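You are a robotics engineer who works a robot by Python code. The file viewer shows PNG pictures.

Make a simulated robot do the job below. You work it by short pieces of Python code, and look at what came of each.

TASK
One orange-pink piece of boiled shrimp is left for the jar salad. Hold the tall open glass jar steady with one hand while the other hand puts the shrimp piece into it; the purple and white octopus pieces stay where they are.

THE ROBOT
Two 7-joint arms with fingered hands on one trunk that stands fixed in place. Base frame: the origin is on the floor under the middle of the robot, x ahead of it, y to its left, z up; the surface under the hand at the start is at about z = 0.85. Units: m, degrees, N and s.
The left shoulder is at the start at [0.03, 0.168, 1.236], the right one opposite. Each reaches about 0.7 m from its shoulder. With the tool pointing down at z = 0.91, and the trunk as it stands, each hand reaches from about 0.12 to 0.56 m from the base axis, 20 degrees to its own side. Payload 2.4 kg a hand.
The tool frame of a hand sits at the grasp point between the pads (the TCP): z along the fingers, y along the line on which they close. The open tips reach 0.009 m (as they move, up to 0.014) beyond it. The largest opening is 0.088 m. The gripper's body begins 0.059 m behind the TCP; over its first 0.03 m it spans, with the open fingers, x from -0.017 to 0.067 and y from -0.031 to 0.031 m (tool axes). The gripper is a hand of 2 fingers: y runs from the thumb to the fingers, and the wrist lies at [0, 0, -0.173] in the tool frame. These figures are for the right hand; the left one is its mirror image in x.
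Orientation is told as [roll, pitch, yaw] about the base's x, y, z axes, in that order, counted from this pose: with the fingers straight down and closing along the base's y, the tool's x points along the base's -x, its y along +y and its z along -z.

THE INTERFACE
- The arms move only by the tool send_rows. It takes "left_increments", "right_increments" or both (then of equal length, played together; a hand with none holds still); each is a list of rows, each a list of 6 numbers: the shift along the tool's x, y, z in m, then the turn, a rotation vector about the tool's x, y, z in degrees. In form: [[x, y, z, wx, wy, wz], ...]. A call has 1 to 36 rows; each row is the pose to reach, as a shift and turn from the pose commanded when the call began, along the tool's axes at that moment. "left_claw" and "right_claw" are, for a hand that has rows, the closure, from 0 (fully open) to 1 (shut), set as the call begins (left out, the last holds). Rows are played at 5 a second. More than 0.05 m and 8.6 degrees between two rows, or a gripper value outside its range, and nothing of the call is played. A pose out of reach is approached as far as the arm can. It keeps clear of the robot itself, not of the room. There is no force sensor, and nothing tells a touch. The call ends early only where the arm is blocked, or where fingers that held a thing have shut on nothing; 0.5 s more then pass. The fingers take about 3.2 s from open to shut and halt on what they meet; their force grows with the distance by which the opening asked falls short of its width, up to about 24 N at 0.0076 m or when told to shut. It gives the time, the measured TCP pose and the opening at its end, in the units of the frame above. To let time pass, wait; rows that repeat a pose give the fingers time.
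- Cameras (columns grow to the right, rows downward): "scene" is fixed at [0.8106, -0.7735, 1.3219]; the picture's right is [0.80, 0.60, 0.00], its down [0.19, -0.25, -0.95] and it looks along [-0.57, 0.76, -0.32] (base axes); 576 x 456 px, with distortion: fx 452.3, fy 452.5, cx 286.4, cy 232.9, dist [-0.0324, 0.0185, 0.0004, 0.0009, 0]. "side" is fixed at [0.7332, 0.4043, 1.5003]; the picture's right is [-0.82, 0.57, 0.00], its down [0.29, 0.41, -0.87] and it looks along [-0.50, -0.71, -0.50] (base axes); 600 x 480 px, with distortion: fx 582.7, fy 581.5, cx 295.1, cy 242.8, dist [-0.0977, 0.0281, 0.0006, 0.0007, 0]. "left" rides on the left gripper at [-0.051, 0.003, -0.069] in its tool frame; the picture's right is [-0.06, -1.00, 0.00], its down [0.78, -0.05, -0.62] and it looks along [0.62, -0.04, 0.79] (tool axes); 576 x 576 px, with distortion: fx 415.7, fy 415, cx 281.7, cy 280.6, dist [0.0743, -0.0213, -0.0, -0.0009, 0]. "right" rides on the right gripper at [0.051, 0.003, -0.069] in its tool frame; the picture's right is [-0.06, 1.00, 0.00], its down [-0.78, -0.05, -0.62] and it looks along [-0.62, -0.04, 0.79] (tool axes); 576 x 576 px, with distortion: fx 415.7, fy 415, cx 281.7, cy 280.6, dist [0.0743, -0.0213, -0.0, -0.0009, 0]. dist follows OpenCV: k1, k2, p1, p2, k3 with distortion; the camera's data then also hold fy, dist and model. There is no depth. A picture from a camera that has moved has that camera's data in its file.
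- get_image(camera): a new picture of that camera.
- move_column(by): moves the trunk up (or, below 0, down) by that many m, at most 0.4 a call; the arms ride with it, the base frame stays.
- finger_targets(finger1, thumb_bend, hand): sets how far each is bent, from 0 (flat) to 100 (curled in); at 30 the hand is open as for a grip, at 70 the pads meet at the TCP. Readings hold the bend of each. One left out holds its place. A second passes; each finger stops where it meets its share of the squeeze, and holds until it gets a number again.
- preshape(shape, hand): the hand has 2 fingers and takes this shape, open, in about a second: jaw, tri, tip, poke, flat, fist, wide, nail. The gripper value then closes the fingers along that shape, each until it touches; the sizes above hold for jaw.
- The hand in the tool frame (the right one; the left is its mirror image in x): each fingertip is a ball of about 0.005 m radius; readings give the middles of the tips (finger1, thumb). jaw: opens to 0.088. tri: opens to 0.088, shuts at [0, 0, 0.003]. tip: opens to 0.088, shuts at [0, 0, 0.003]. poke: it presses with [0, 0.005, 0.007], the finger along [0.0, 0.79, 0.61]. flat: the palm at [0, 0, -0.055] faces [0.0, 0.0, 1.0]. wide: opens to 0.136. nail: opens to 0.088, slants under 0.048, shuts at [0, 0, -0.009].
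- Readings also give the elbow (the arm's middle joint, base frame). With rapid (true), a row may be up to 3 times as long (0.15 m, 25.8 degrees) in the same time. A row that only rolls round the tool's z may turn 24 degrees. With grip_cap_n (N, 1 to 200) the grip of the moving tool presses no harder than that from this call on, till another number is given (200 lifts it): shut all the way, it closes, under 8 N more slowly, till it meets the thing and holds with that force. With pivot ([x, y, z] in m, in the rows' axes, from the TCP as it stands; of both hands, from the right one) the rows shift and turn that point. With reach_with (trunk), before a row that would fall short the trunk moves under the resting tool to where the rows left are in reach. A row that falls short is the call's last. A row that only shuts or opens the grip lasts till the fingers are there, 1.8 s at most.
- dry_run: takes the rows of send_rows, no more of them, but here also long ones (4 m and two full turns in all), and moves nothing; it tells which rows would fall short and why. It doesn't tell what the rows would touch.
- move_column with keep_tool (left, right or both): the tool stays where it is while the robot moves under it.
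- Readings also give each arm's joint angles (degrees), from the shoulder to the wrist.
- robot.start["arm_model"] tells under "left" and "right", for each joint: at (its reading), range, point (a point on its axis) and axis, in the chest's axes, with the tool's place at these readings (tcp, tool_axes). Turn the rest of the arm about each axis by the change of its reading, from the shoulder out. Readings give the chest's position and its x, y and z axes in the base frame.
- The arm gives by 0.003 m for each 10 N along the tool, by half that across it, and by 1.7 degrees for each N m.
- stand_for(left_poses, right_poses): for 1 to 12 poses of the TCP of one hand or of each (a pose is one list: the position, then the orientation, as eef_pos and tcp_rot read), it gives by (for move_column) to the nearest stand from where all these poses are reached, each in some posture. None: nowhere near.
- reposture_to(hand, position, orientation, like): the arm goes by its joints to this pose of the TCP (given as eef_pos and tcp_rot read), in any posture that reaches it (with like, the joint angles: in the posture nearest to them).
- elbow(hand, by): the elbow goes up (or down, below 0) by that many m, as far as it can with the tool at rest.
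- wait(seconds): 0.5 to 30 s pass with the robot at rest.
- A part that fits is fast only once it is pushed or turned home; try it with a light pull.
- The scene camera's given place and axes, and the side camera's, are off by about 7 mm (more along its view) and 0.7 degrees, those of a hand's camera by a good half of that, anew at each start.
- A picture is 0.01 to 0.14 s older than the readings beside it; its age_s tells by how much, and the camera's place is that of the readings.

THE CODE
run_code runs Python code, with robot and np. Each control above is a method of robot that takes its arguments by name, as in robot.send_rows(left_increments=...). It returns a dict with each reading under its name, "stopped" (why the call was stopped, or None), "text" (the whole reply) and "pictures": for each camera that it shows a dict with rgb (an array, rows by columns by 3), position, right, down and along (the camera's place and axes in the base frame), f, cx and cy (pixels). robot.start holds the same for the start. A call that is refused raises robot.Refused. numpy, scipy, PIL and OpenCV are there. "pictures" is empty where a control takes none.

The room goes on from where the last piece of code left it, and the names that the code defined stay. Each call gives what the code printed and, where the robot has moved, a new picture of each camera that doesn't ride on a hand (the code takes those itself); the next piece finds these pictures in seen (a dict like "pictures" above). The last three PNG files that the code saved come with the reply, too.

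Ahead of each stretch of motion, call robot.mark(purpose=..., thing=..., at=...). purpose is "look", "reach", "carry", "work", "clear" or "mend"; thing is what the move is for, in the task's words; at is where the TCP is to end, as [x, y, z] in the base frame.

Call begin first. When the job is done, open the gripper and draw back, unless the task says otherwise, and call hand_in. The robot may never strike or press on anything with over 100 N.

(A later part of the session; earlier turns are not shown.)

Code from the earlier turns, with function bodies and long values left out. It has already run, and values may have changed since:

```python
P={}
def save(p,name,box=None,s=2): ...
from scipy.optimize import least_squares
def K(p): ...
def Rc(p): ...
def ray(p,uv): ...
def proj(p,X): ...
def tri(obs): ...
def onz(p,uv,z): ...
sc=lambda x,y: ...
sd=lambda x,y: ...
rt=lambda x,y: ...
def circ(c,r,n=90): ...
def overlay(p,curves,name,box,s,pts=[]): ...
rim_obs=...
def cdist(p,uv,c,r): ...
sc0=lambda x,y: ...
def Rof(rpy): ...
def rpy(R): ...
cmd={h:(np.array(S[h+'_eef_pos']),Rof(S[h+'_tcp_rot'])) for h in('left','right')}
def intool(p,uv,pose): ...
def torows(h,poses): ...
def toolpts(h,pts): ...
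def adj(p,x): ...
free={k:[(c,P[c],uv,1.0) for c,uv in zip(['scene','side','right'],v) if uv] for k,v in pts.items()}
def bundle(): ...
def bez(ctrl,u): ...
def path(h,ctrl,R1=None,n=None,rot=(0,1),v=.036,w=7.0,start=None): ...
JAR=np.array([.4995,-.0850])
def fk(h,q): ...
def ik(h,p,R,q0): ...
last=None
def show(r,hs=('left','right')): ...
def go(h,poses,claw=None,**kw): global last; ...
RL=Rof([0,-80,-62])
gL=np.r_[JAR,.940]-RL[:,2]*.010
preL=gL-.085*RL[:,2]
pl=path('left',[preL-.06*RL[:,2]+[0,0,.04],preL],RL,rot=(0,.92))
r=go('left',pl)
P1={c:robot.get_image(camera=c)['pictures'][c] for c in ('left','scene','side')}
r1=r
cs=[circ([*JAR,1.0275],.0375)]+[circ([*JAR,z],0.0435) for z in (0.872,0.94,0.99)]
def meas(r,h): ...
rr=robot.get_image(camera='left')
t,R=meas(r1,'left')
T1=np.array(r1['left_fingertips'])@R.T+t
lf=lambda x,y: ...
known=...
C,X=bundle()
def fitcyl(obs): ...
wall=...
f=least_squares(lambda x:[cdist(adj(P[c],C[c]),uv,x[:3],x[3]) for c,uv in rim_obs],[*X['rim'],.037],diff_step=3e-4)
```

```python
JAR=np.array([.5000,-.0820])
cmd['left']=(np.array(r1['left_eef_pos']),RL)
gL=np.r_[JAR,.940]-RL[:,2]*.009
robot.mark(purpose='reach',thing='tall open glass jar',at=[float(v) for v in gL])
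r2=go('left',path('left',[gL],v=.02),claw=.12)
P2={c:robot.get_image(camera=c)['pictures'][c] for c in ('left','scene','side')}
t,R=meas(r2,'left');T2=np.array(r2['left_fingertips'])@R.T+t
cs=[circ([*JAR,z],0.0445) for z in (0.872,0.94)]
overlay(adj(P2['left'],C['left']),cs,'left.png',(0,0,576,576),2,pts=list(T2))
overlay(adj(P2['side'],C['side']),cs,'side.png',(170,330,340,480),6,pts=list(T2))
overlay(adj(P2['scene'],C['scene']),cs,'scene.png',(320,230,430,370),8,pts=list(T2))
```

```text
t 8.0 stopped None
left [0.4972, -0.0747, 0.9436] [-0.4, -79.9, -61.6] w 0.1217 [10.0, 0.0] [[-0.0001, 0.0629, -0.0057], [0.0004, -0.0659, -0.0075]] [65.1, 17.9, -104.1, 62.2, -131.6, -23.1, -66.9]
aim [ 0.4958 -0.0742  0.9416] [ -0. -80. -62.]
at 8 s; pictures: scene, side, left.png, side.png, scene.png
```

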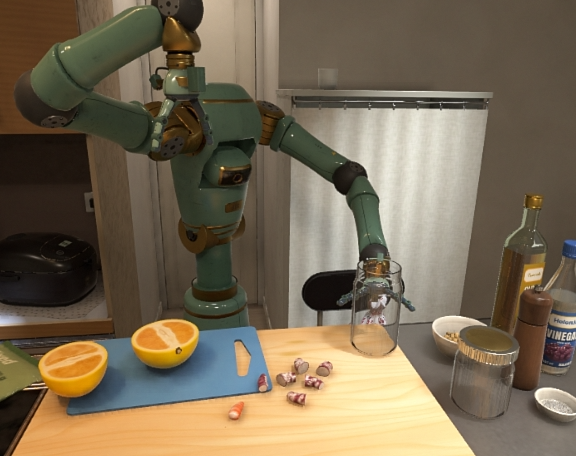

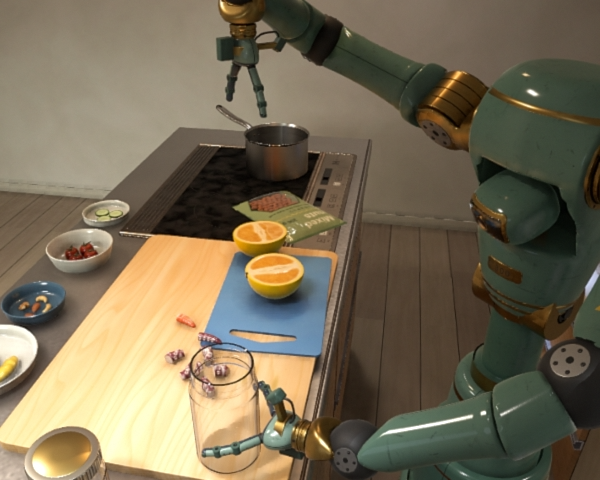

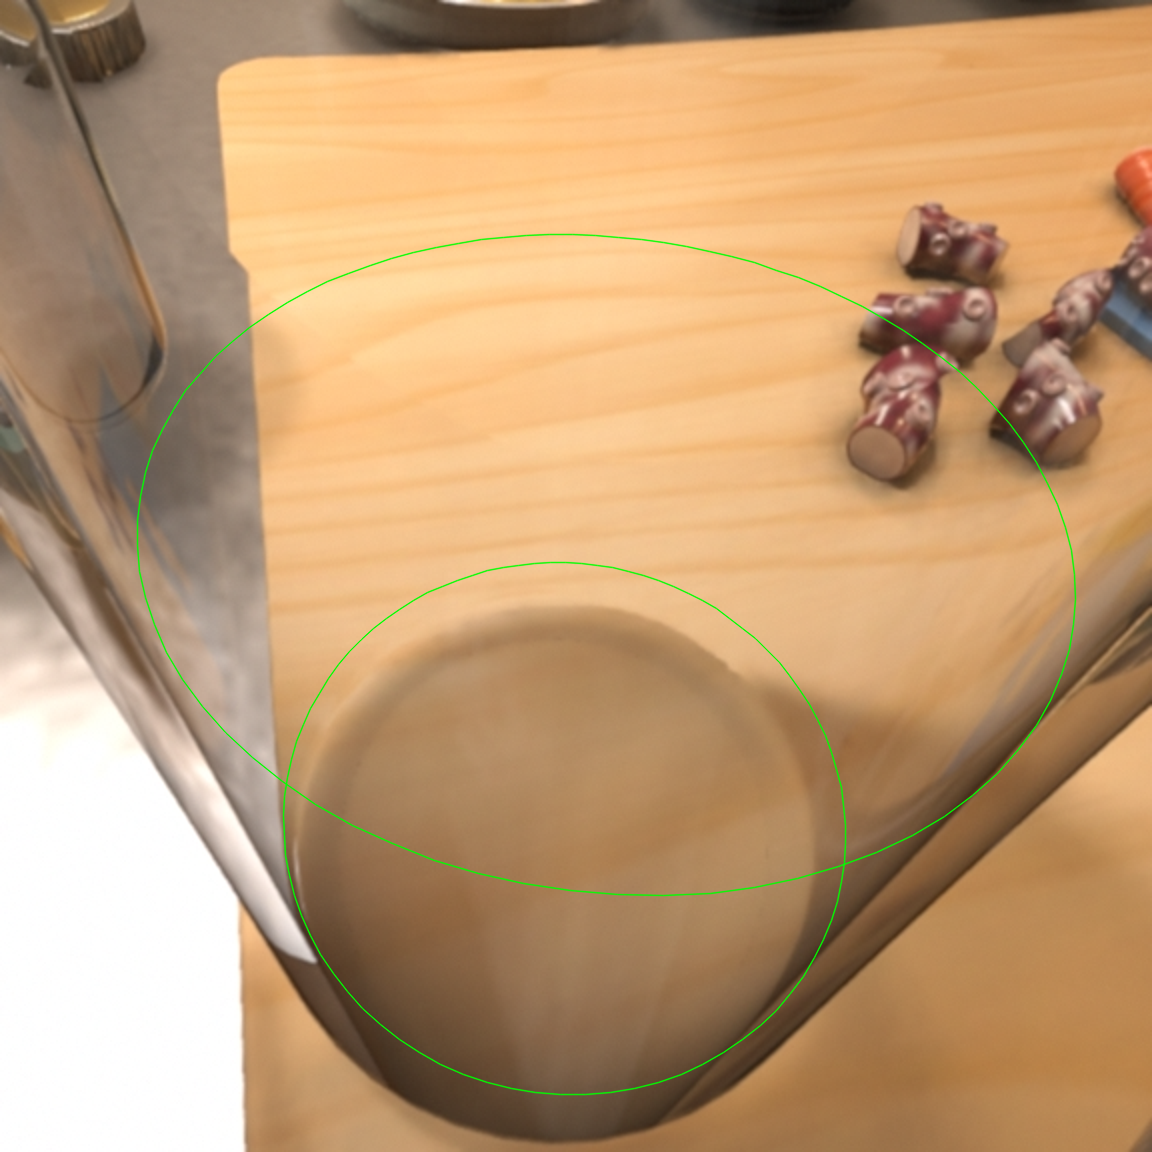

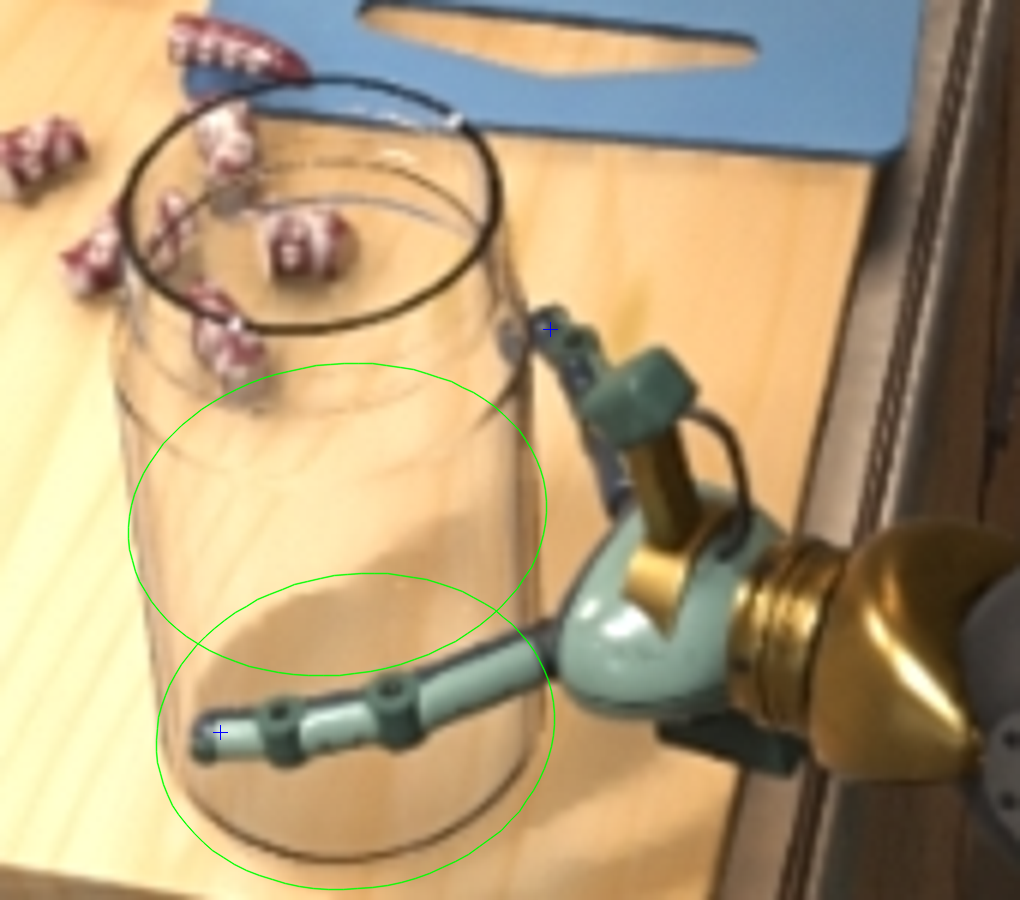

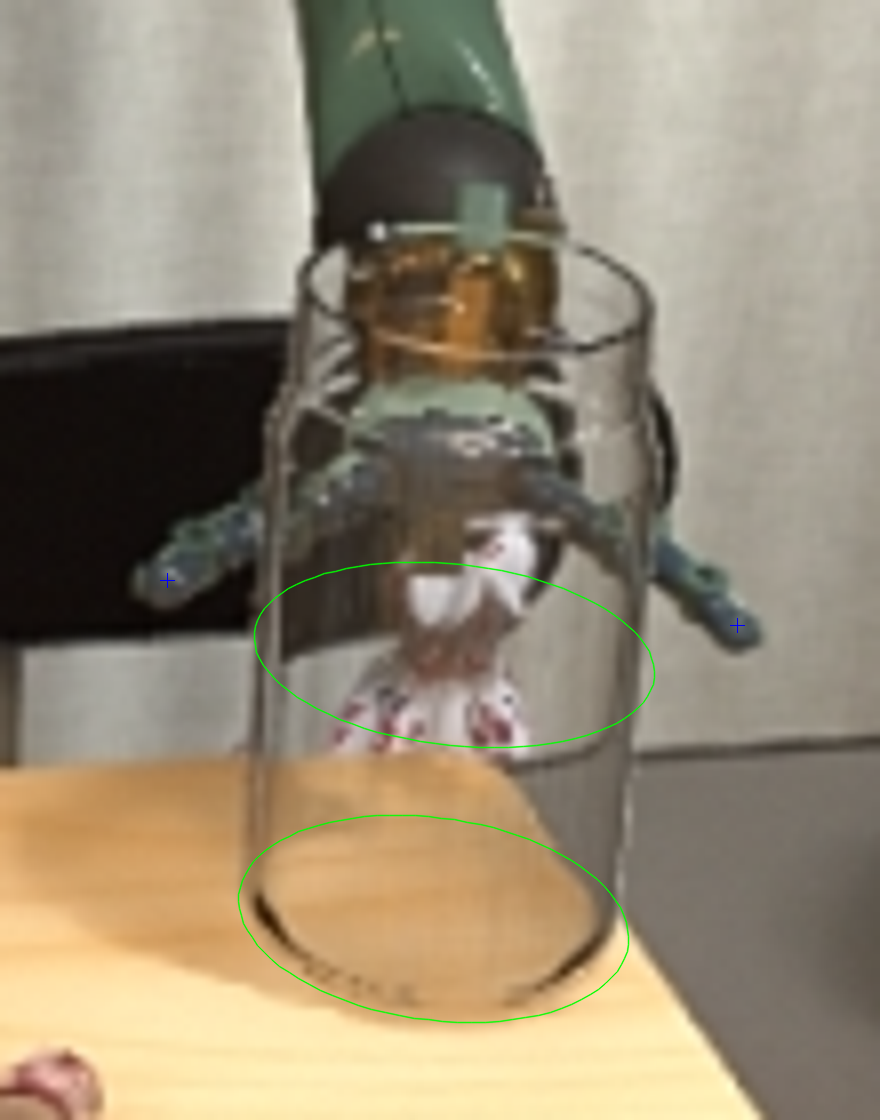

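```python
wall2=[('left',P2['left'],(q[0]/2-.5,q[1]/2-.5)) for q in [(10,560),(120,725),(238,900),(1148,710),(950,895),(780,1058)]]
for nm,cl in [('adj',C['left'].copy()),('raw',np.zeros(6))]:
    keep=C['left'];C['left']=cl
    print(nm);x=fitcyl(wall[:6]+wall2);C['left']=keep
    print(R.T@(np.r_[x[:2],t[2]]-t))
x=fitcyl(wall[6:]);print(R.T@(np.r_[x[:2],t[2]]-t))
print(P2['left']['position'],adj(P2['left'],C['left'])['position'])
```

```text
adj
[ 0.4973 -0.0747  0.043 ] [-0.2 -0.  -0.7  0.1 -0.   0.6  0.5  0.5  0.3 -0.7 -0.4  0.1]
[-1.09784353e-05  8.15415061e-05  6.10648094e-05]
raw
[ 0.4952 -0.0752  0.0429] [-0.1 -0.1 -1.1  0.2  0.   0.8  0.8  0.7  0.3 -0.8 -0.5 -0.2]
[ 8.63080191e-05 -2.06137756e-03 -4.70150897e-04]
[ 0.4994 -0.084   0.0432] [ 0.4  0.3 -0.5  0.  -0.   0.2  0.1 -0.2 -0.7  0.4]
[-0.00161039 -0.00241801  0.00905775]
[ 0.474  -0.0215  1.0047] [ 0.47580115 -0.0214363   0.99648792]
at 8 s; pictures: none, as the robot has not moved
```

```python
r3=go('left',[cmd['left']],claw=1,grip_cap_n=8)
print(r3['text'])
P3={c:robot.get_image(camera=c)['pictures'][c] for c in ('left','scene','side')}
RIM=f.x.copy()
cs=[circ(RIM[:3],RIM[3])]
save(P3['left'],'left.png',s=1.5)
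overlay(adj(P3['side'],C['side']),cs,'side.png',(170,330,340,480),6)
overlay(adj(P3['scene'],C['scene']),cs,'scene.png',(320,230,430,370),7)
```

```text
t 10.1 stopped None
left [0.4967, -0.0742, 0.9434] [-0.4, -79.8, -61.7] w 0.0807 [35.0, 32.0] [[0.0001, 0.0437, 0.0049], [0.0001, -0.0472, 0.0039]] [65.1, 18.0, -104.1, 62.4, -131.6, -23.0, -67.0]
aim [ 0.4958 -0.0742  0.9416] [ -0. -80. -62.]
t: 10.1
left_eef_pos: [0.4967, -0.0742, 0.9434]
left_tcp_rot: [-0.4, -79.8, -61.7]
left_width: 0.0807
left_shape: wide
left_bend: [35.0, 32.0]
left_fingertips: [[0.0001, 0.0437, 0.0049], [0.0001, -0.0472, 0.0039]]
left_joint angles: [65.1, 18.0, -104.1, 62.4, -131.6, -23.0, -67.0]
left_elbow: [0.2635, 0.2278, 1.1091]
right_eef_pos: [0.3052, -0.3386, 1.2485]
right_tcp_rot: [0.2, 0.3, 0.1]
right_width: 0.088
right_shape: jaw
right_bend: [30.0, 30.0]
right_fingertips: [[-0.0001, 0.0491, 0.004], [0.0003, -0.0504, 0.0031]]
right_joint angles: [146.1, 74.7, -113.1, 101.9, -70.0, 115.4, 118.9]
right_elbow: [0.0958, -0.4217, 1.3083]
left joints allow a turn about the tool's z of: [120.0, -250.0]
trunk travel left (down, up): [-0.465, 0.385]
chest position: [0.0143, 0.0, 1.2364]
chest axes: [[0.9991, 0.0001, -0.0426], [-0.0001, 1.0, 0.001], [0.0426, -0.001, 0.9991]]
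at 10 s; pictures: scene, side, left.png, side.png, scene.png
```

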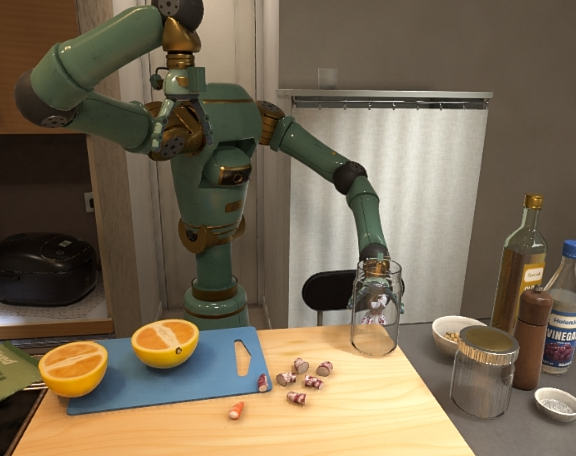

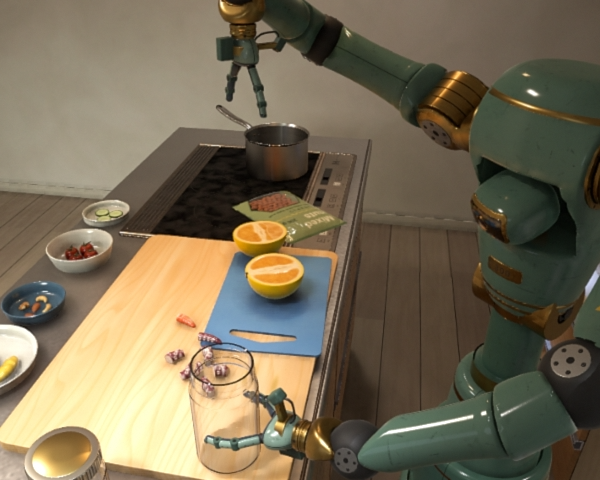

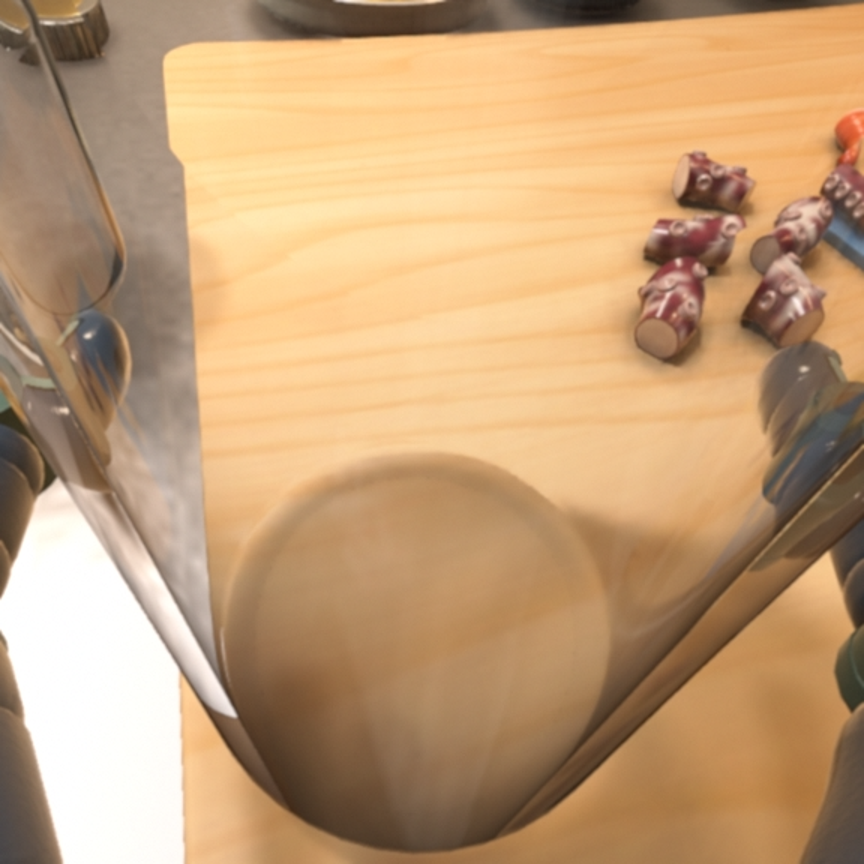

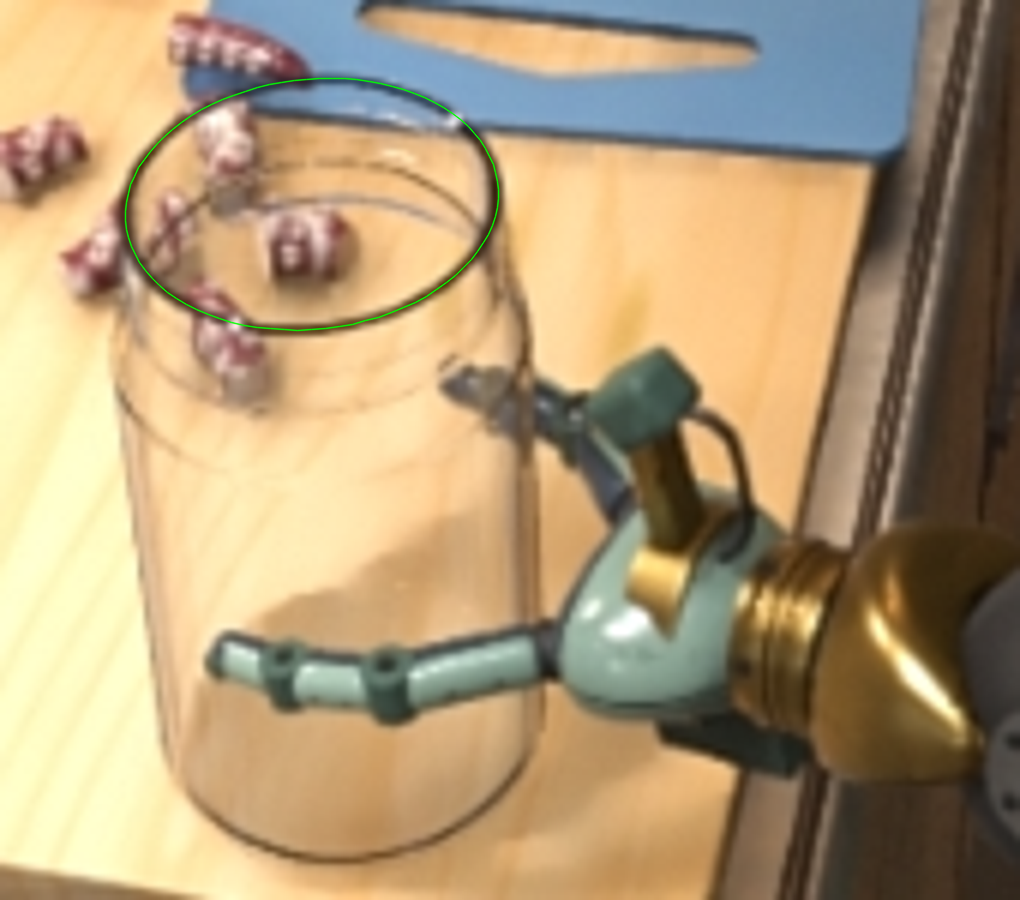

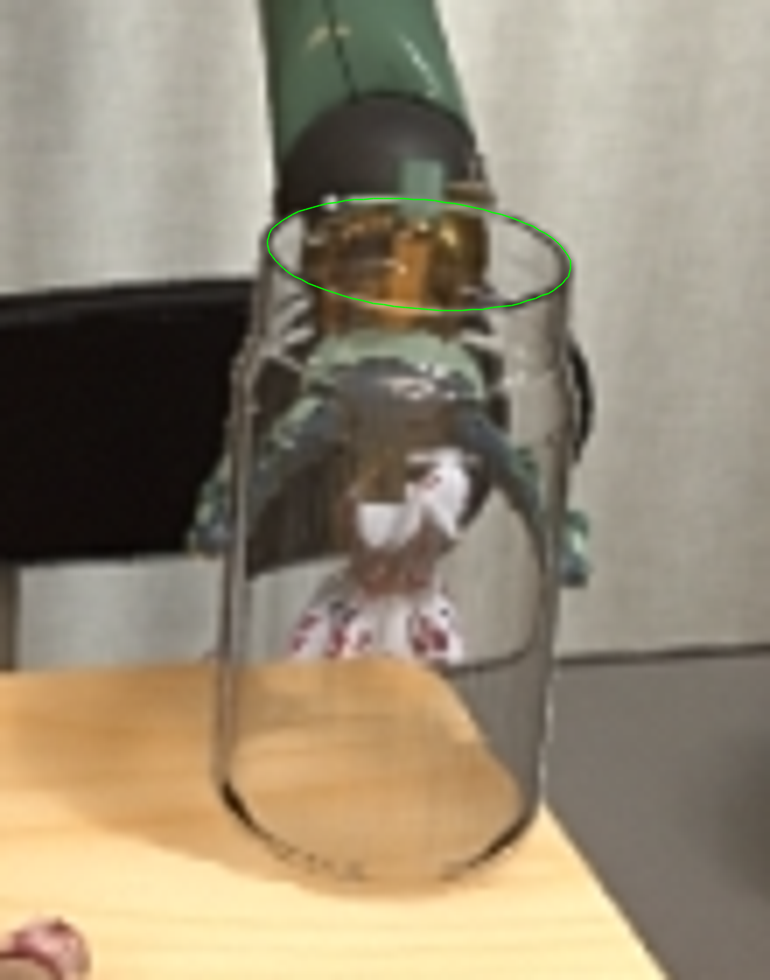

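```python
cmd['right']=meas(r3,'right')
RR=Rof([0,0,113]); SH=np.array([.4232,-.3738])
hov=np.r_[SH,.925]
pr=path('right',[np.r_[SH,1.06],hov],RR,rot=(0,.92),w=7.8)
print(len(pr),robot.dry_run(right_increments=torows('right',pr+[(np.r_[SH,.875],RR)]))['text'])
robot.mark(purpose='reach',thing='shrimp piece',at=[float(SH[0]),float(SH[1]),.879])
r4=go('right',pr,claw=.6);show(r4,('left',))
P4={c:robot.get_image(camera=c)['pictures'][c] for c in ('right','scene','side','left')}
t,R=meas(r4,'right');T4=np.array(r4['right_fingertips'])@R.T+t
pp=list(T4)+[X['shrimp'],X['shrimptip'],X['octAtip']]
overlay(adj(P4['right'],C['right']),[],'right.png',(0,0,576,576),2,pts=pp)
overlay(adj(P4['side'],C['side']),cs,'side.png',(130,240,270,400),7,pts=pp)
overlay(adj(P4['scene'],C['scene']),cs,'scene.png',(190,310,310,440),8,pts=pp)
```

```text
22 every row is in reach
right fingertips at the last pose, as now bent (base frame): [[0.379, -0.394, 0.872], [0.47, -0.355, 0.874]]
t 15.6 stopped None
right [0.4221, -0.3743, 0.9266] [-0.4, 0.3, 112.9] w 0.0347 [54.0, 55.0] [[0.0009, 0.0233, 0.0021], [-0.0004, -0.0235, 0.003]] [90.7, 57.2, -119.7, 69.3, -79.2, 60.4, -13.3]
aim [ 0.4232 -0.3738  0.925 ] [  0.   0. 113.]
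t 15.6 stopped None
left [0.4967, -0.0744, 0.9434] [-0.4, -79.8, -61.7] w 0.0804 [35.0, 32.0] [[0.0001, 0.0437, 0.0049], [0.0005, -0.0469, 0.0038]] [65.1, 18.1, -103.9, 62.7, -131.5, -22.8, -67.3]
at 16 s; pictures: scene, side, right.png, side.png, scene.png
```

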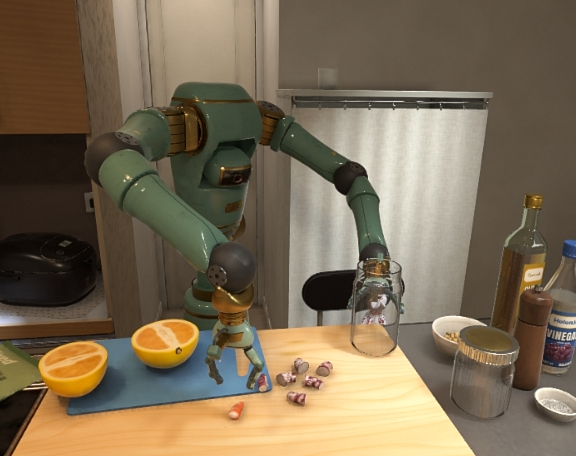

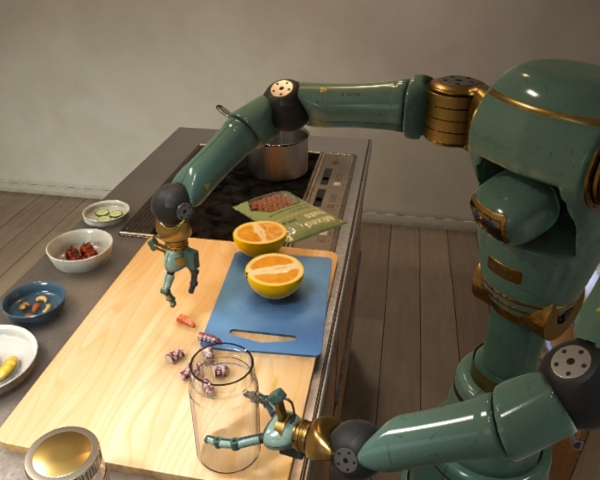

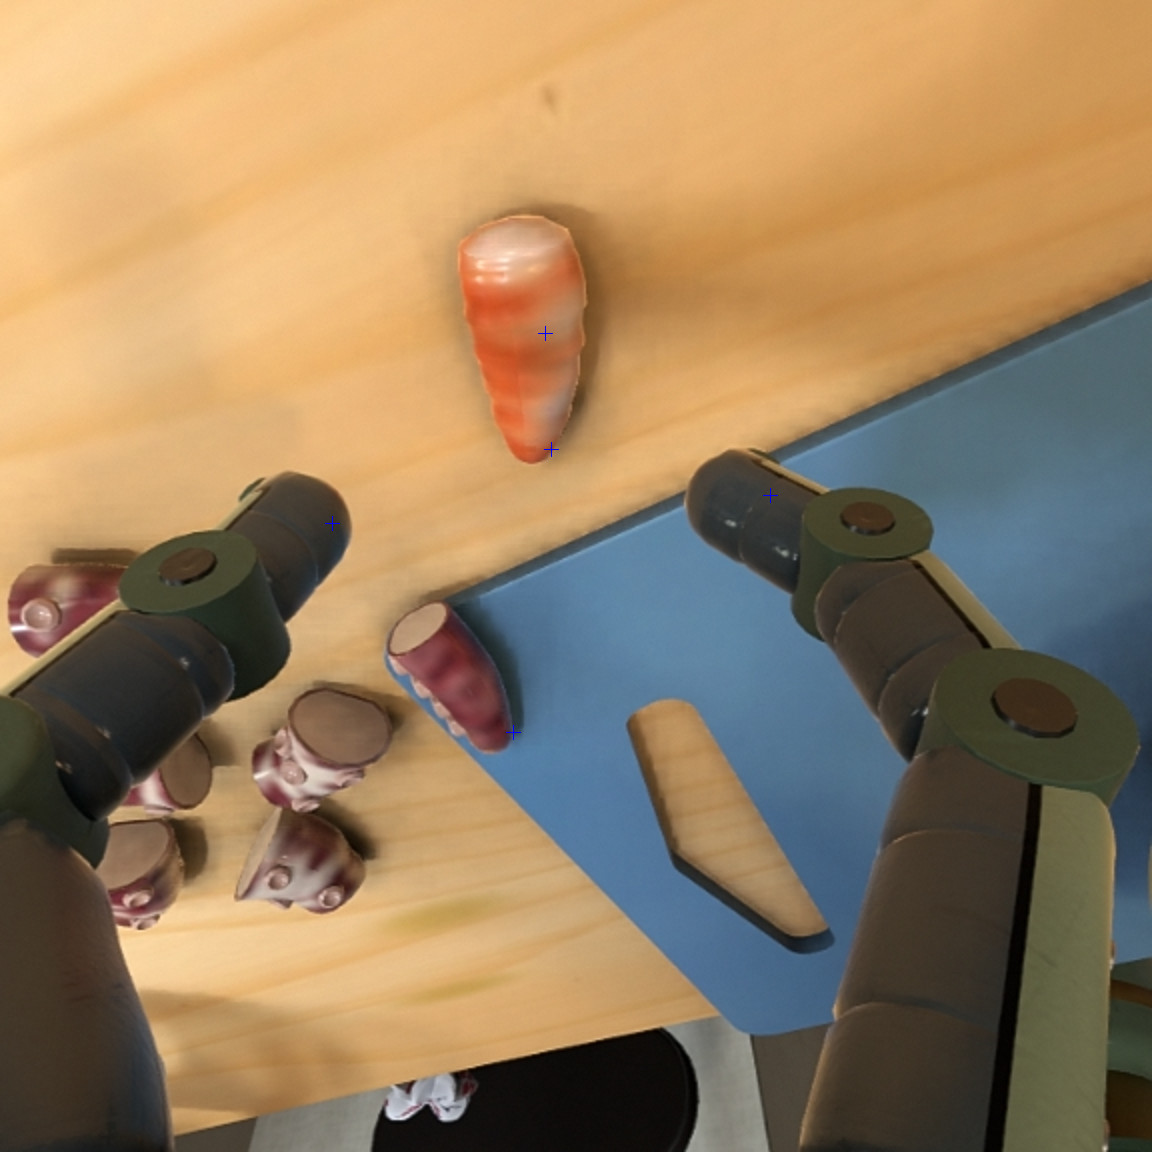

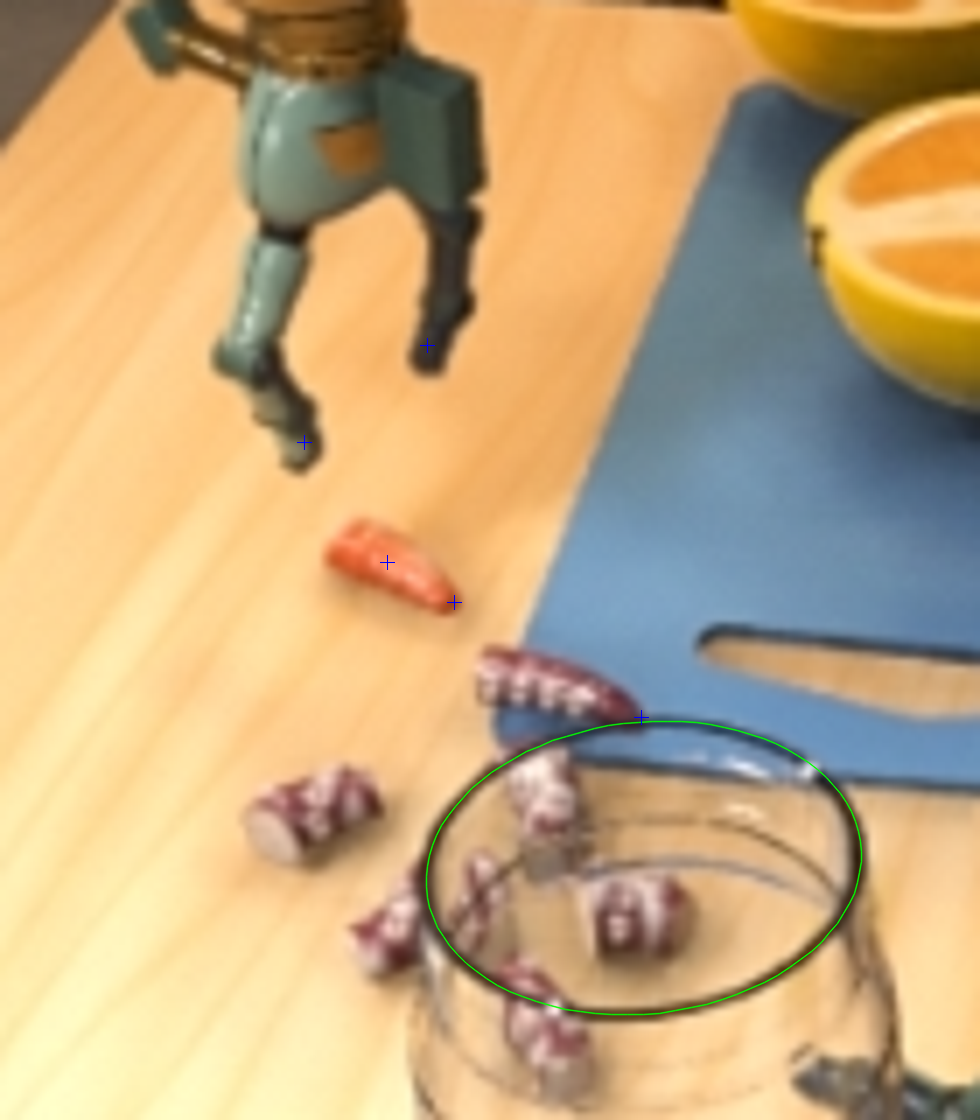

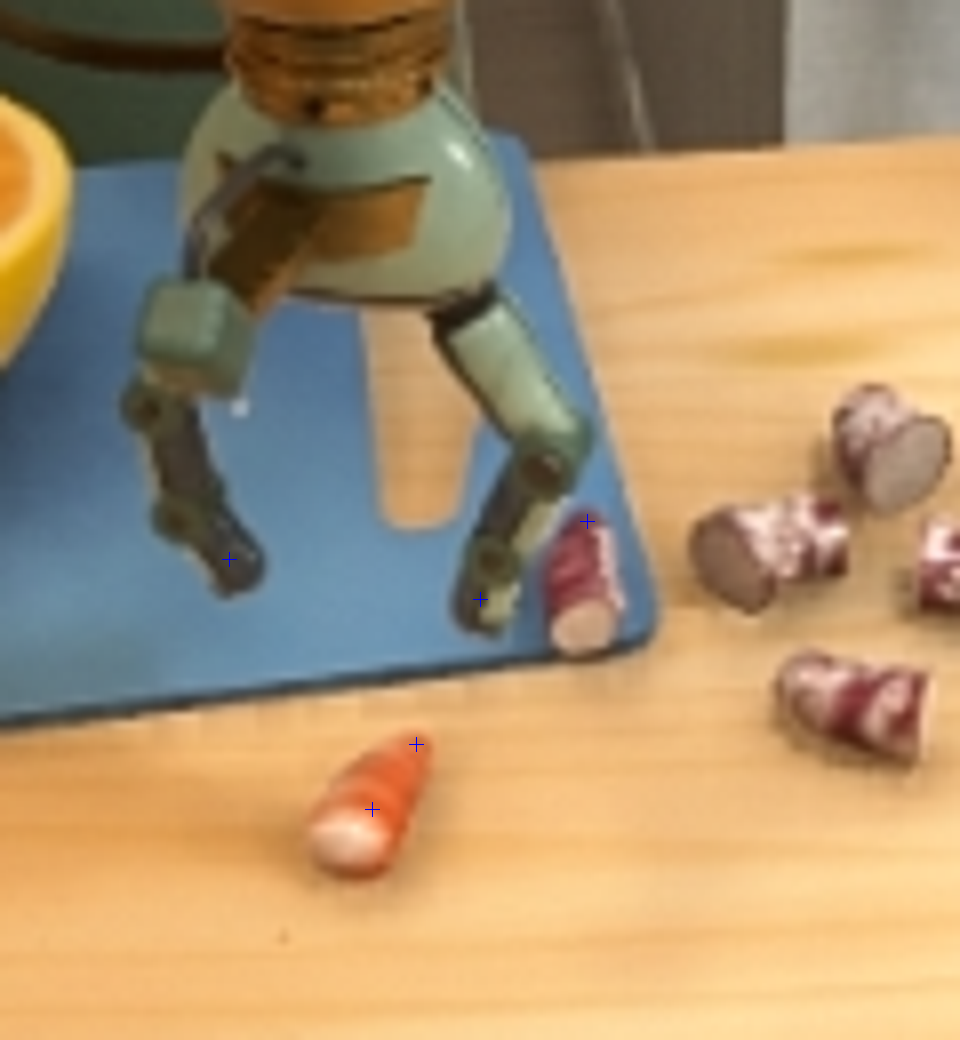

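```python
h2=lambda x,y:(x/2-.5,y/2-.5)
s4=lambda x,y:(130+x/7-.5,240+y/7-.5)
c4=lambda x,y:(190+x/8-.5,310+y/8-.5)
known+=[('right',T4[0],h2(737,501),P4['right'],4),('right',T4[1],h2(298,524),P4['right'],4),
('side',T4[0],s4(429,356),P['side'],.7),('side',T4[1],s4(301,452),P['side'],.7),
('scene',T4[0],c4(236,567),P['scene'],.7),('scene',T4[1],c4(481,606),P['scene'],.7)]
free['speck']=[('right',P4['right'],h2(548,97),1.5),('right',P['right'],rt(26,218),1),('scene',P['scene'],c4(284,937),.7)]
for k,q,s in [('shrimp',(523,335),4),('shrimptip',(531,450),3),('octAtip',(494,742),3),('slot',(660,702),3),('slot2',(812,950),3),('blue2',(750,1030),3)]:
    free[k].append(('right',P4['right'],h2(*q),s))
free['slotapex']=[('right',P4['right'],h2(673,866),1.5),('right',P['right'],(560/1.5-.5,84/1.5-.5),1),('scene',P['scene'],sc(258,570),1),('side',P['side'],sd(730,317),1)]
C,X=bundle()
pa=adj(P4['right'],C['right'])
for q in [(459,260),(582,260),(470,325),(585,320),(485,385),(578,385),(518,240),(531,462)]:
    w=onz(pa,h2(*q),X['shrimp'][2]);print(q,w.round(4),(R.T@(w-t)).round(4))
for q in [(737,501),(298,524),(838,570),(222,622),(990,745)]: print(q,intool(pa,h2(*q),(t,R)).round(4))
for q in [(236,567),(481,606),(186,510),(490,552),(160,400),(553,450),(465,305)]: print(q,intool(adj(P['scene'],C['scene']),c4(*q),(t,R)).round(4))
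```

```text
scene [-3.1 -4.   7.3] [-0.47 -0.4   0.35]
side [-5.2 -4.1  2.4] [ 0.05 -0.38  0.29]
left [-1.9  4.   6.2] [ 0.38  0.25 -0.06]
right [6.4 1.6 0.7] [ 0.18 -0.03  0.05]
shrimp [ 0.4227 -0.372   0.8743] [0.0007 0.0008 0.001 ]
shrimptip [ 0.4149 -0.3514  0.8715] [0.0007 0.0008 0.0012]
octA [ 0.4132 -0.3009  0.8783] [0.0008 0.001  0.001 ]
octB [ 0.4346 -0.2675  0.8773] [0.0009 0.001  0.0014]
octC [ 0.4336 -0.2258  0.8756] [0.0008 0.001  0.001 ]
octD [ 0.4774 -0.2958  0.875 ] [0.0008 0.001  0.0011]
octE [ 0.4751 -0.2498  0.8756] [0.0012 0.0012 0.0018]
octF [ 0.4694 -0.2053  0.8755] [0.0008 0.001  0.0011]
rim [ 0.4996 -0.0831  1.0275] [0.0011 0.0017 0.0014]
blue [ 0.4284 -0.2987  0.8722] [0.0009 0.001  0.0014]
slot [ 0.3725 -0.3023  0.8736] [0.0008 0.0009 0.0012]
lid [ 0.696  -0.1093  0.9669] [0.0012 0.0021 0.0016]
slot2 [ 0.2895 -0.2243  0.8743] [0.001  0.0011 0.0012]
blue2 [ 0.281  -0.1691  0.8727] [0.001  0.0011 0.0013]
octAtip [ 0.4    -0.2821  0.876 ] [0.0007 0.0009 0.0009]
speck [ 0.4292 -0.4024  0.8699] [0.0006 0.0007 0.0014]
slotapex [ 0.3432 -0.249   0.8743] [0.0007 0.0009 0.001 ]
rms 0.5933653014430252 max 2.097132000605105
(459, 260) [ 0.4351 -0.3797  0.8743] [ 0.0098 -0.0095  0.0524]
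(582, 260) [ 0.4185 -0.3857  0.8743] [0.0088 0.0081 0.0523]
(470, 325) [ 0.4311 -0.371   0.8743] [ 0.0002 -0.0092  0.0523]
(585, 320) [ 0.415  -0.3776  0.8743] [-0.      0.0082  0.0522]
(485, 385) [ 0.4263 -0.3623  0.8743] [-0.0097 -0.0081  0.0523]
(578, 385) [ 0.4124 -0.3673  0.8743] [-0.0105  0.0066  0.0522]
(518, 240) [ 0.4279 -0.3852  0.8743] [ 0.0121 -0.0008  0.0523]
(531, 462) [ 0.415  -0.3513  0.8743] [-0.0242 -0.0021  0.0522]
(737, 501) [0.     0.0228 0.0028]
(298, 524) [ 0.     -0.0231  0.0026]
(838, 570) [ 0.      0.03   -0.0091]
(222, 622) [ 0.     -0.0262 -0.0123]
(990, 745) [ 0.      0.0354 -0.0295]
(236, 567) [0.     0.0226 0.003 ]
(481, 606) [ 0.     -0.0235  0.0031]
(186, 510) [ 0.      0.0316 -0.0074]
(490, 552) [ 0.     -0.0254 -0.0084]
(160, 400) [ 0.      0.0353 -0.0295]
(553, 450) [ 0.     -0.0373 -0.0311]
(465, 305) [ 0.     -0.0221 -0.0573]
at 16 s; pictures: none, as the robot has not moved
```

```python
gR=np.array([.4229,-.3744,.8790])
cmd['right']=(np.array(r4['right_eef_pos']),RR)
robot.mark(purpose='reach',thing='shrimp piece',at=[float(v) for v in gR])
r5=go('right',path('right',[gR],v=.016))
def look_right(r,extra=[]):
    Pn={c:robot.get_image(camera=c)['pictures'][c] for c in ('right','scene','side','left')}
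    t,R=meas(r,'right');T=np.array(r['right_fingertips'])@R.T+t
    overlay(adj(Pn['right'],C['right']),[],'right.png',(0,0,576,576),2,pts=list(T)+extra)
    for c in ('side','scene'):
        u=proj(adj(Pn[c],C[c]),t)[0].round().astype(int)
        overlay(adj(Pn[c],C[c]),[],c+'.png',(u[0]-60,u[1]-70,u[0]+70,u[1]+45),8)
    return Pn
P5=look_right(r5,[X['shrimp'],X['speck'],X['shrimptip']])
```

```text
t 16.7 stopped None
right [0.4242, -0.3747, 0.8785] [-0.4, 0.2, 112.9] w 0.0347 [54.0, 55.0] [[0.0009, 0.0233, 0.0021], [-0.0004, -0.0235, 0.003]] [83.4, 52.1, -121.1, 60.9, -74.8, 53.8, -17.4]
aim [ 0.4229 -0.3744  0.879 ] [  0.   0. 113.]
at 17 s; pictures: scene, side, right.png, side.png, scene.png
```

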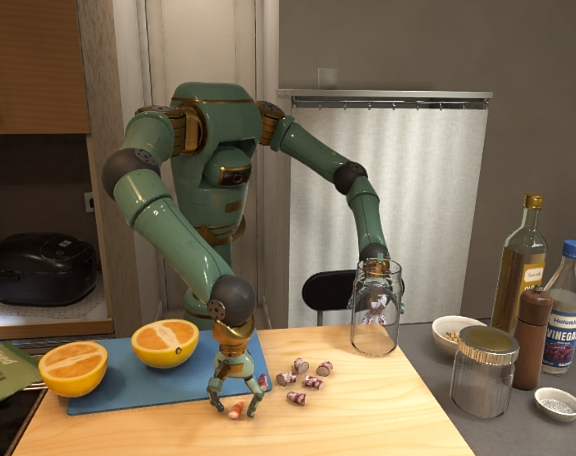

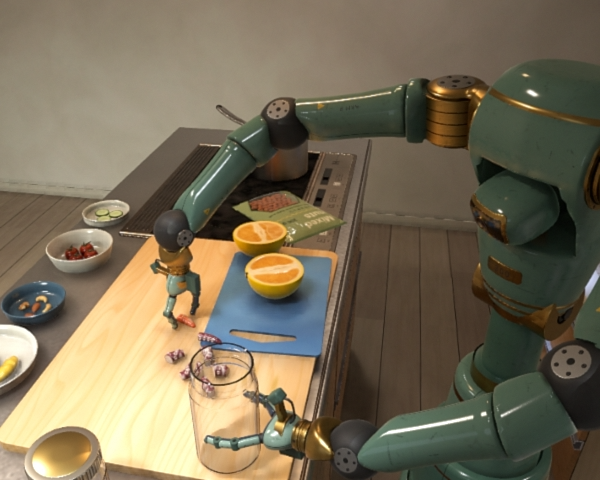

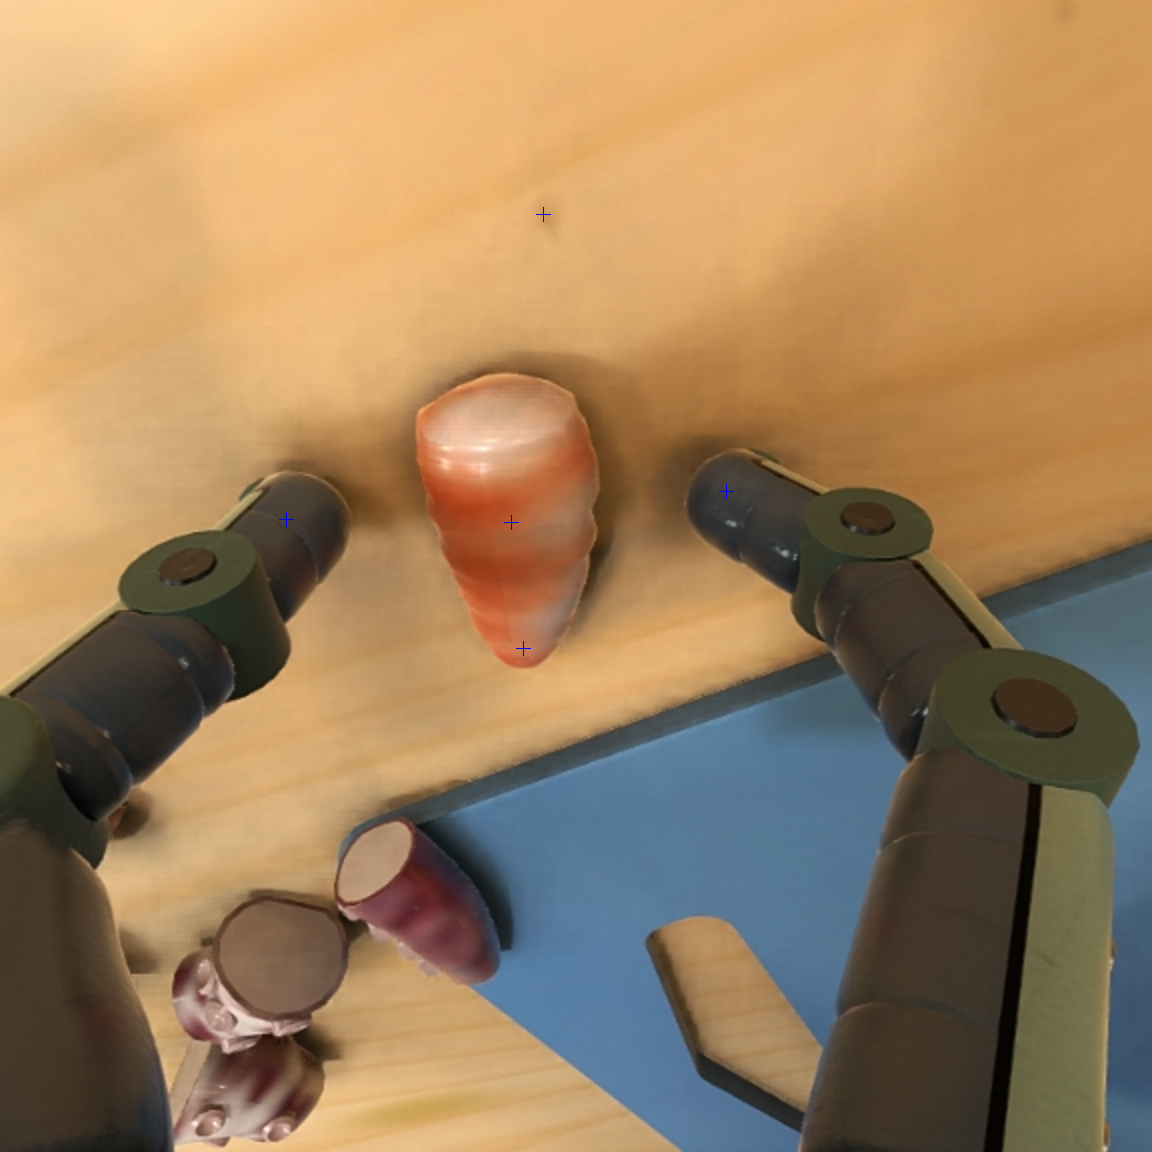

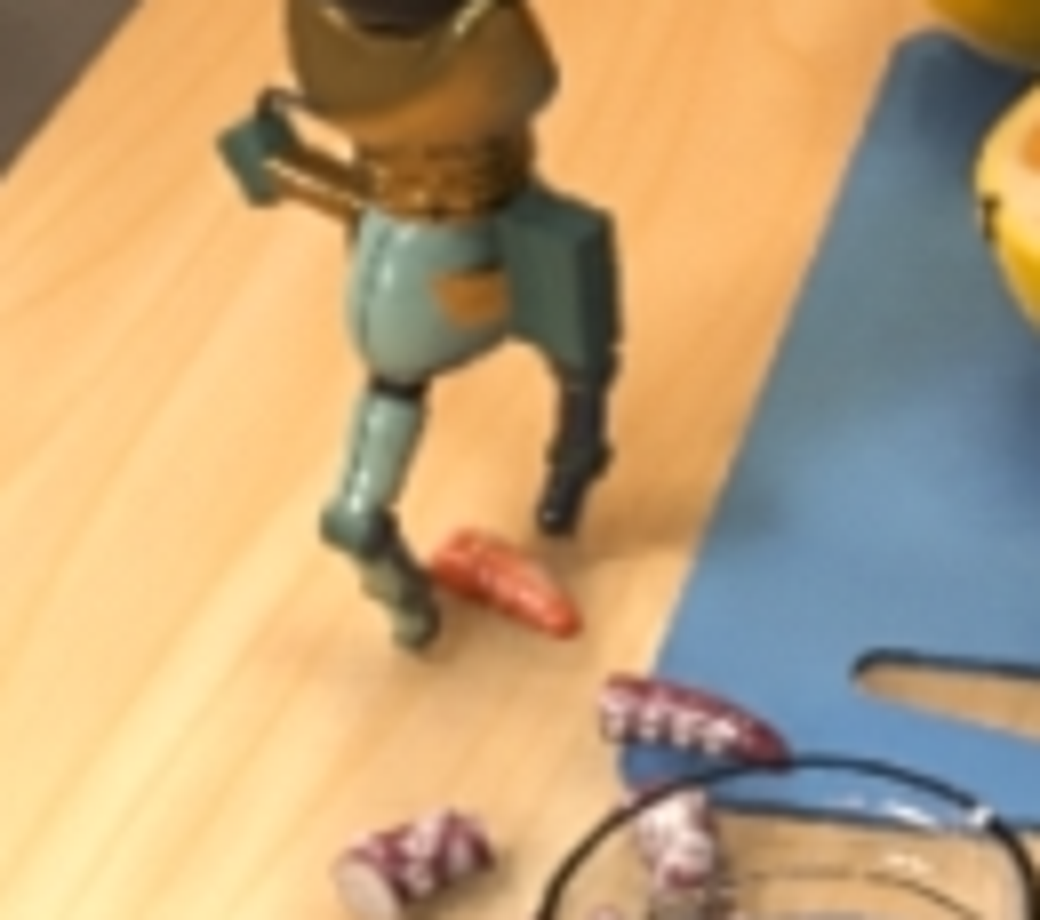

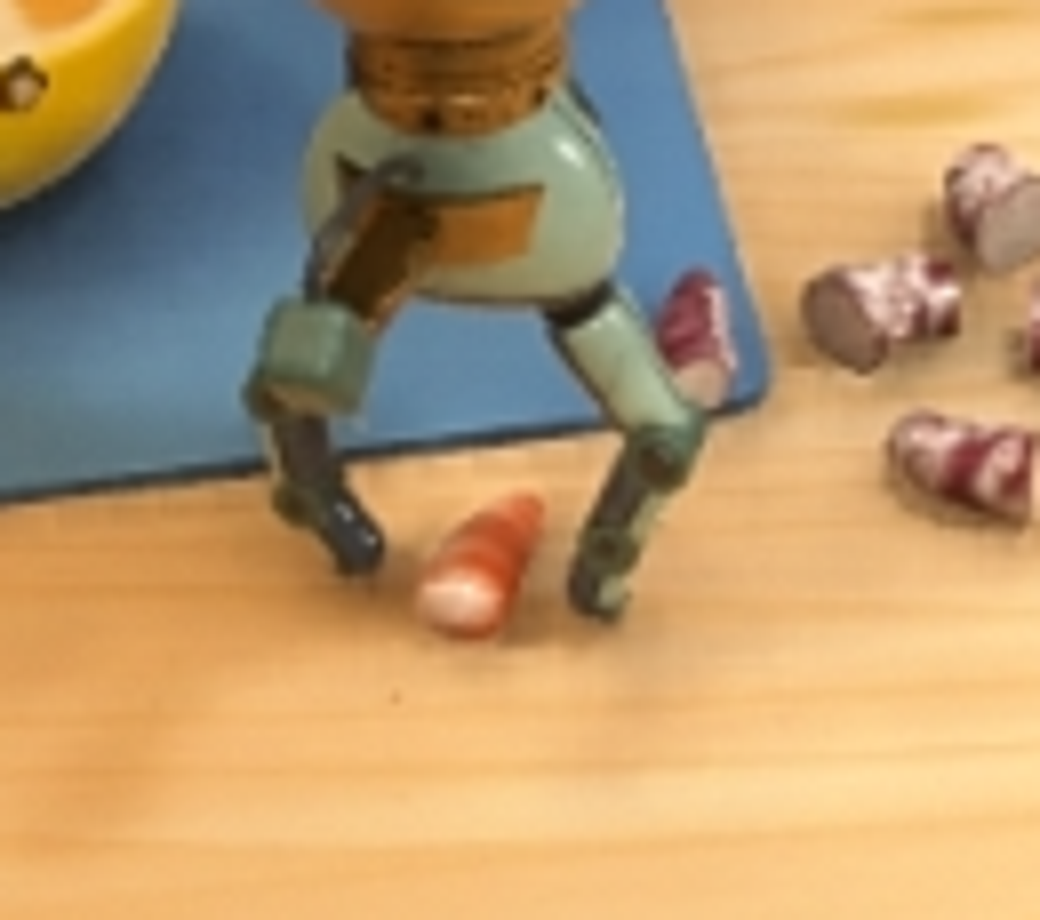

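```python
pa=adj(P4['right'],C['right']);pb=adj(P5['right'],C['right'])
t,R=meas(r5,'right')
for n,a,b in [('speck',(548,97),(549,224)),('cutL',(461,241),(419,410)),('cutR',(569,229),(574,394)),('notchR',(583,320),(592,503)),('bumpR',(584,342),(596,536)),('tip',(531,456),(526,660)),('slotapex',(673,866),(699,1075)),('slotc',(627,722),(646,940))]:
    w,e=tri([(pa,h2(*a)),(pb,h2(*b))]);print(n,w.round(4),(R.T@(w-t)).round(4),e)
ps=adj(P5['scene'],C['scene']);u=proj(ps,t)[0].round().astype(int)
c5=lambda x,y:(u[0]-60+x/8-.5,u[1]-70+y/8-.5)
print('cut face',[ (np.round(w,4),e) for w,e in [tri([(pb,h2(498,413)),(pa,h2(517,240)),(ps,c5(455,602))])]])
print('speck',tri([(pb,h2(549,224)),(pa,h2(548,97)),(ps,c5(396,696))]))
print('tips',tri([(pb,h2(737,501)),(ps,c5(357,548))]),tri([(pb,h2(298,524)),(ps,c5(597,588))]))
print('shrimp mid',tri([(pb,h2(513,512)),(ps,c5(477,570))]))
```

```text
speck [ 0.4293 -0.4036  0.8766] [0.0286 0.0066 0.002 ] [array([1.4, 0. ]), array([-2., -0.])]
cutL [ 0.4354 -0.383   0.8761] [ 0.012  -0.007   0.0025] [array([0.2, 0.1]), array([-0.4, -0.1])]
cutR [ 0.4217 -0.3895  0.8758] [0.0127 0.0081 0.0027] [array([ 0.4, -0. ]), array([-0.5,  0. ])]
notchR [ 0.4154 -0.3777  0.875 ] [-0.0006  0.0093  0.0034] [array([ 0.1, -0. ]), array([-0.2,  0. ])]
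bumpR [ 0.4145 -0.3759  0.8783] [-0.0026  0.0095  0.0001] [array([ 0.6, -0. ]), array([-0.8,  0. ])]
tip [ 0.4152 -0.3531  0.8754] [-0.0234 -0.0001  0.003 ] [array([1., 0.]), array([-1.4, -0. ])]
slotapex [ 0.3432 -0.2488  0.8746] [-0.1476  0.0256  0.0032] [array([ 0.2, -0. ]), array([-0.3,  0. ])]
slotc [ 0.3755 -0.2972  0.8758] [-0.0904  0.0147  0.0022] [array([ 0.3, -0. ]), array([-0.3,  0. ])]
cut face [(array([ 0.4284, -0.3867,  0.8793]), [array([-1. ,  1.2]), array([-0.3,  0.2]), array([-0.2,  0.2])])]
speck (array([ 0.42892418, -0.40223584,  0.87023387]), [array([-1.8, -2.6]), array([1.3, 1.5]), array([ 0. , -0.1])])
tips (array([ 0.40124312, -0.38349969,  0.87573737]), [array([-0.3,  0.2]), array([-0.,  0.])]) (array([ 0.44421335, -0.36596541,  0.87693227]), [array([ 0. , -0.1]), array([ 0., -0.])])
shrimp mid (array([ 0.42314026, -0.37473464,  0.87619063]), [array([ 0.3, -0.5]), array([ 0.1, -0.1])])
at 17 s; pictures: none, as the robot has not moved
```

```python
r6=go('right',[cmd['right']],claw=1,grip_cap_n=5);show(r6,('left',))
P6=look_right(r6)
```

```text
t 18.2 stopped None
right [0.424, -0.3749, 0.8786] [-0.4, 0.3, 112.9] w 0.0129 [63.0, 65.0] [[-0.0005, 0.0127, 0.0024], [-0.0003, -0.0096, 0.0028]] [83.5, 52.1, -121.1, 60.9, -74.9, 53.8, -17.4]
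aim [ 0.4229 -0.3744  0.879 ] [  0.   0. 113.]
t 18.2 stopped None
left [0.4967, -0.0744, 0.9434] [-0.4, -79.8, -61.7] w 0.0804 [35.0, 32.0] [[0.0001, 0.0437, 0.0049], [0.0005, -0.0469, 0.0038]] [65.1, 18.2, -103.9, 62.8, -131.5, -22.8, -67.3]
at 18 s; pictures: scene, side, right.png, side.png, scene.png
```

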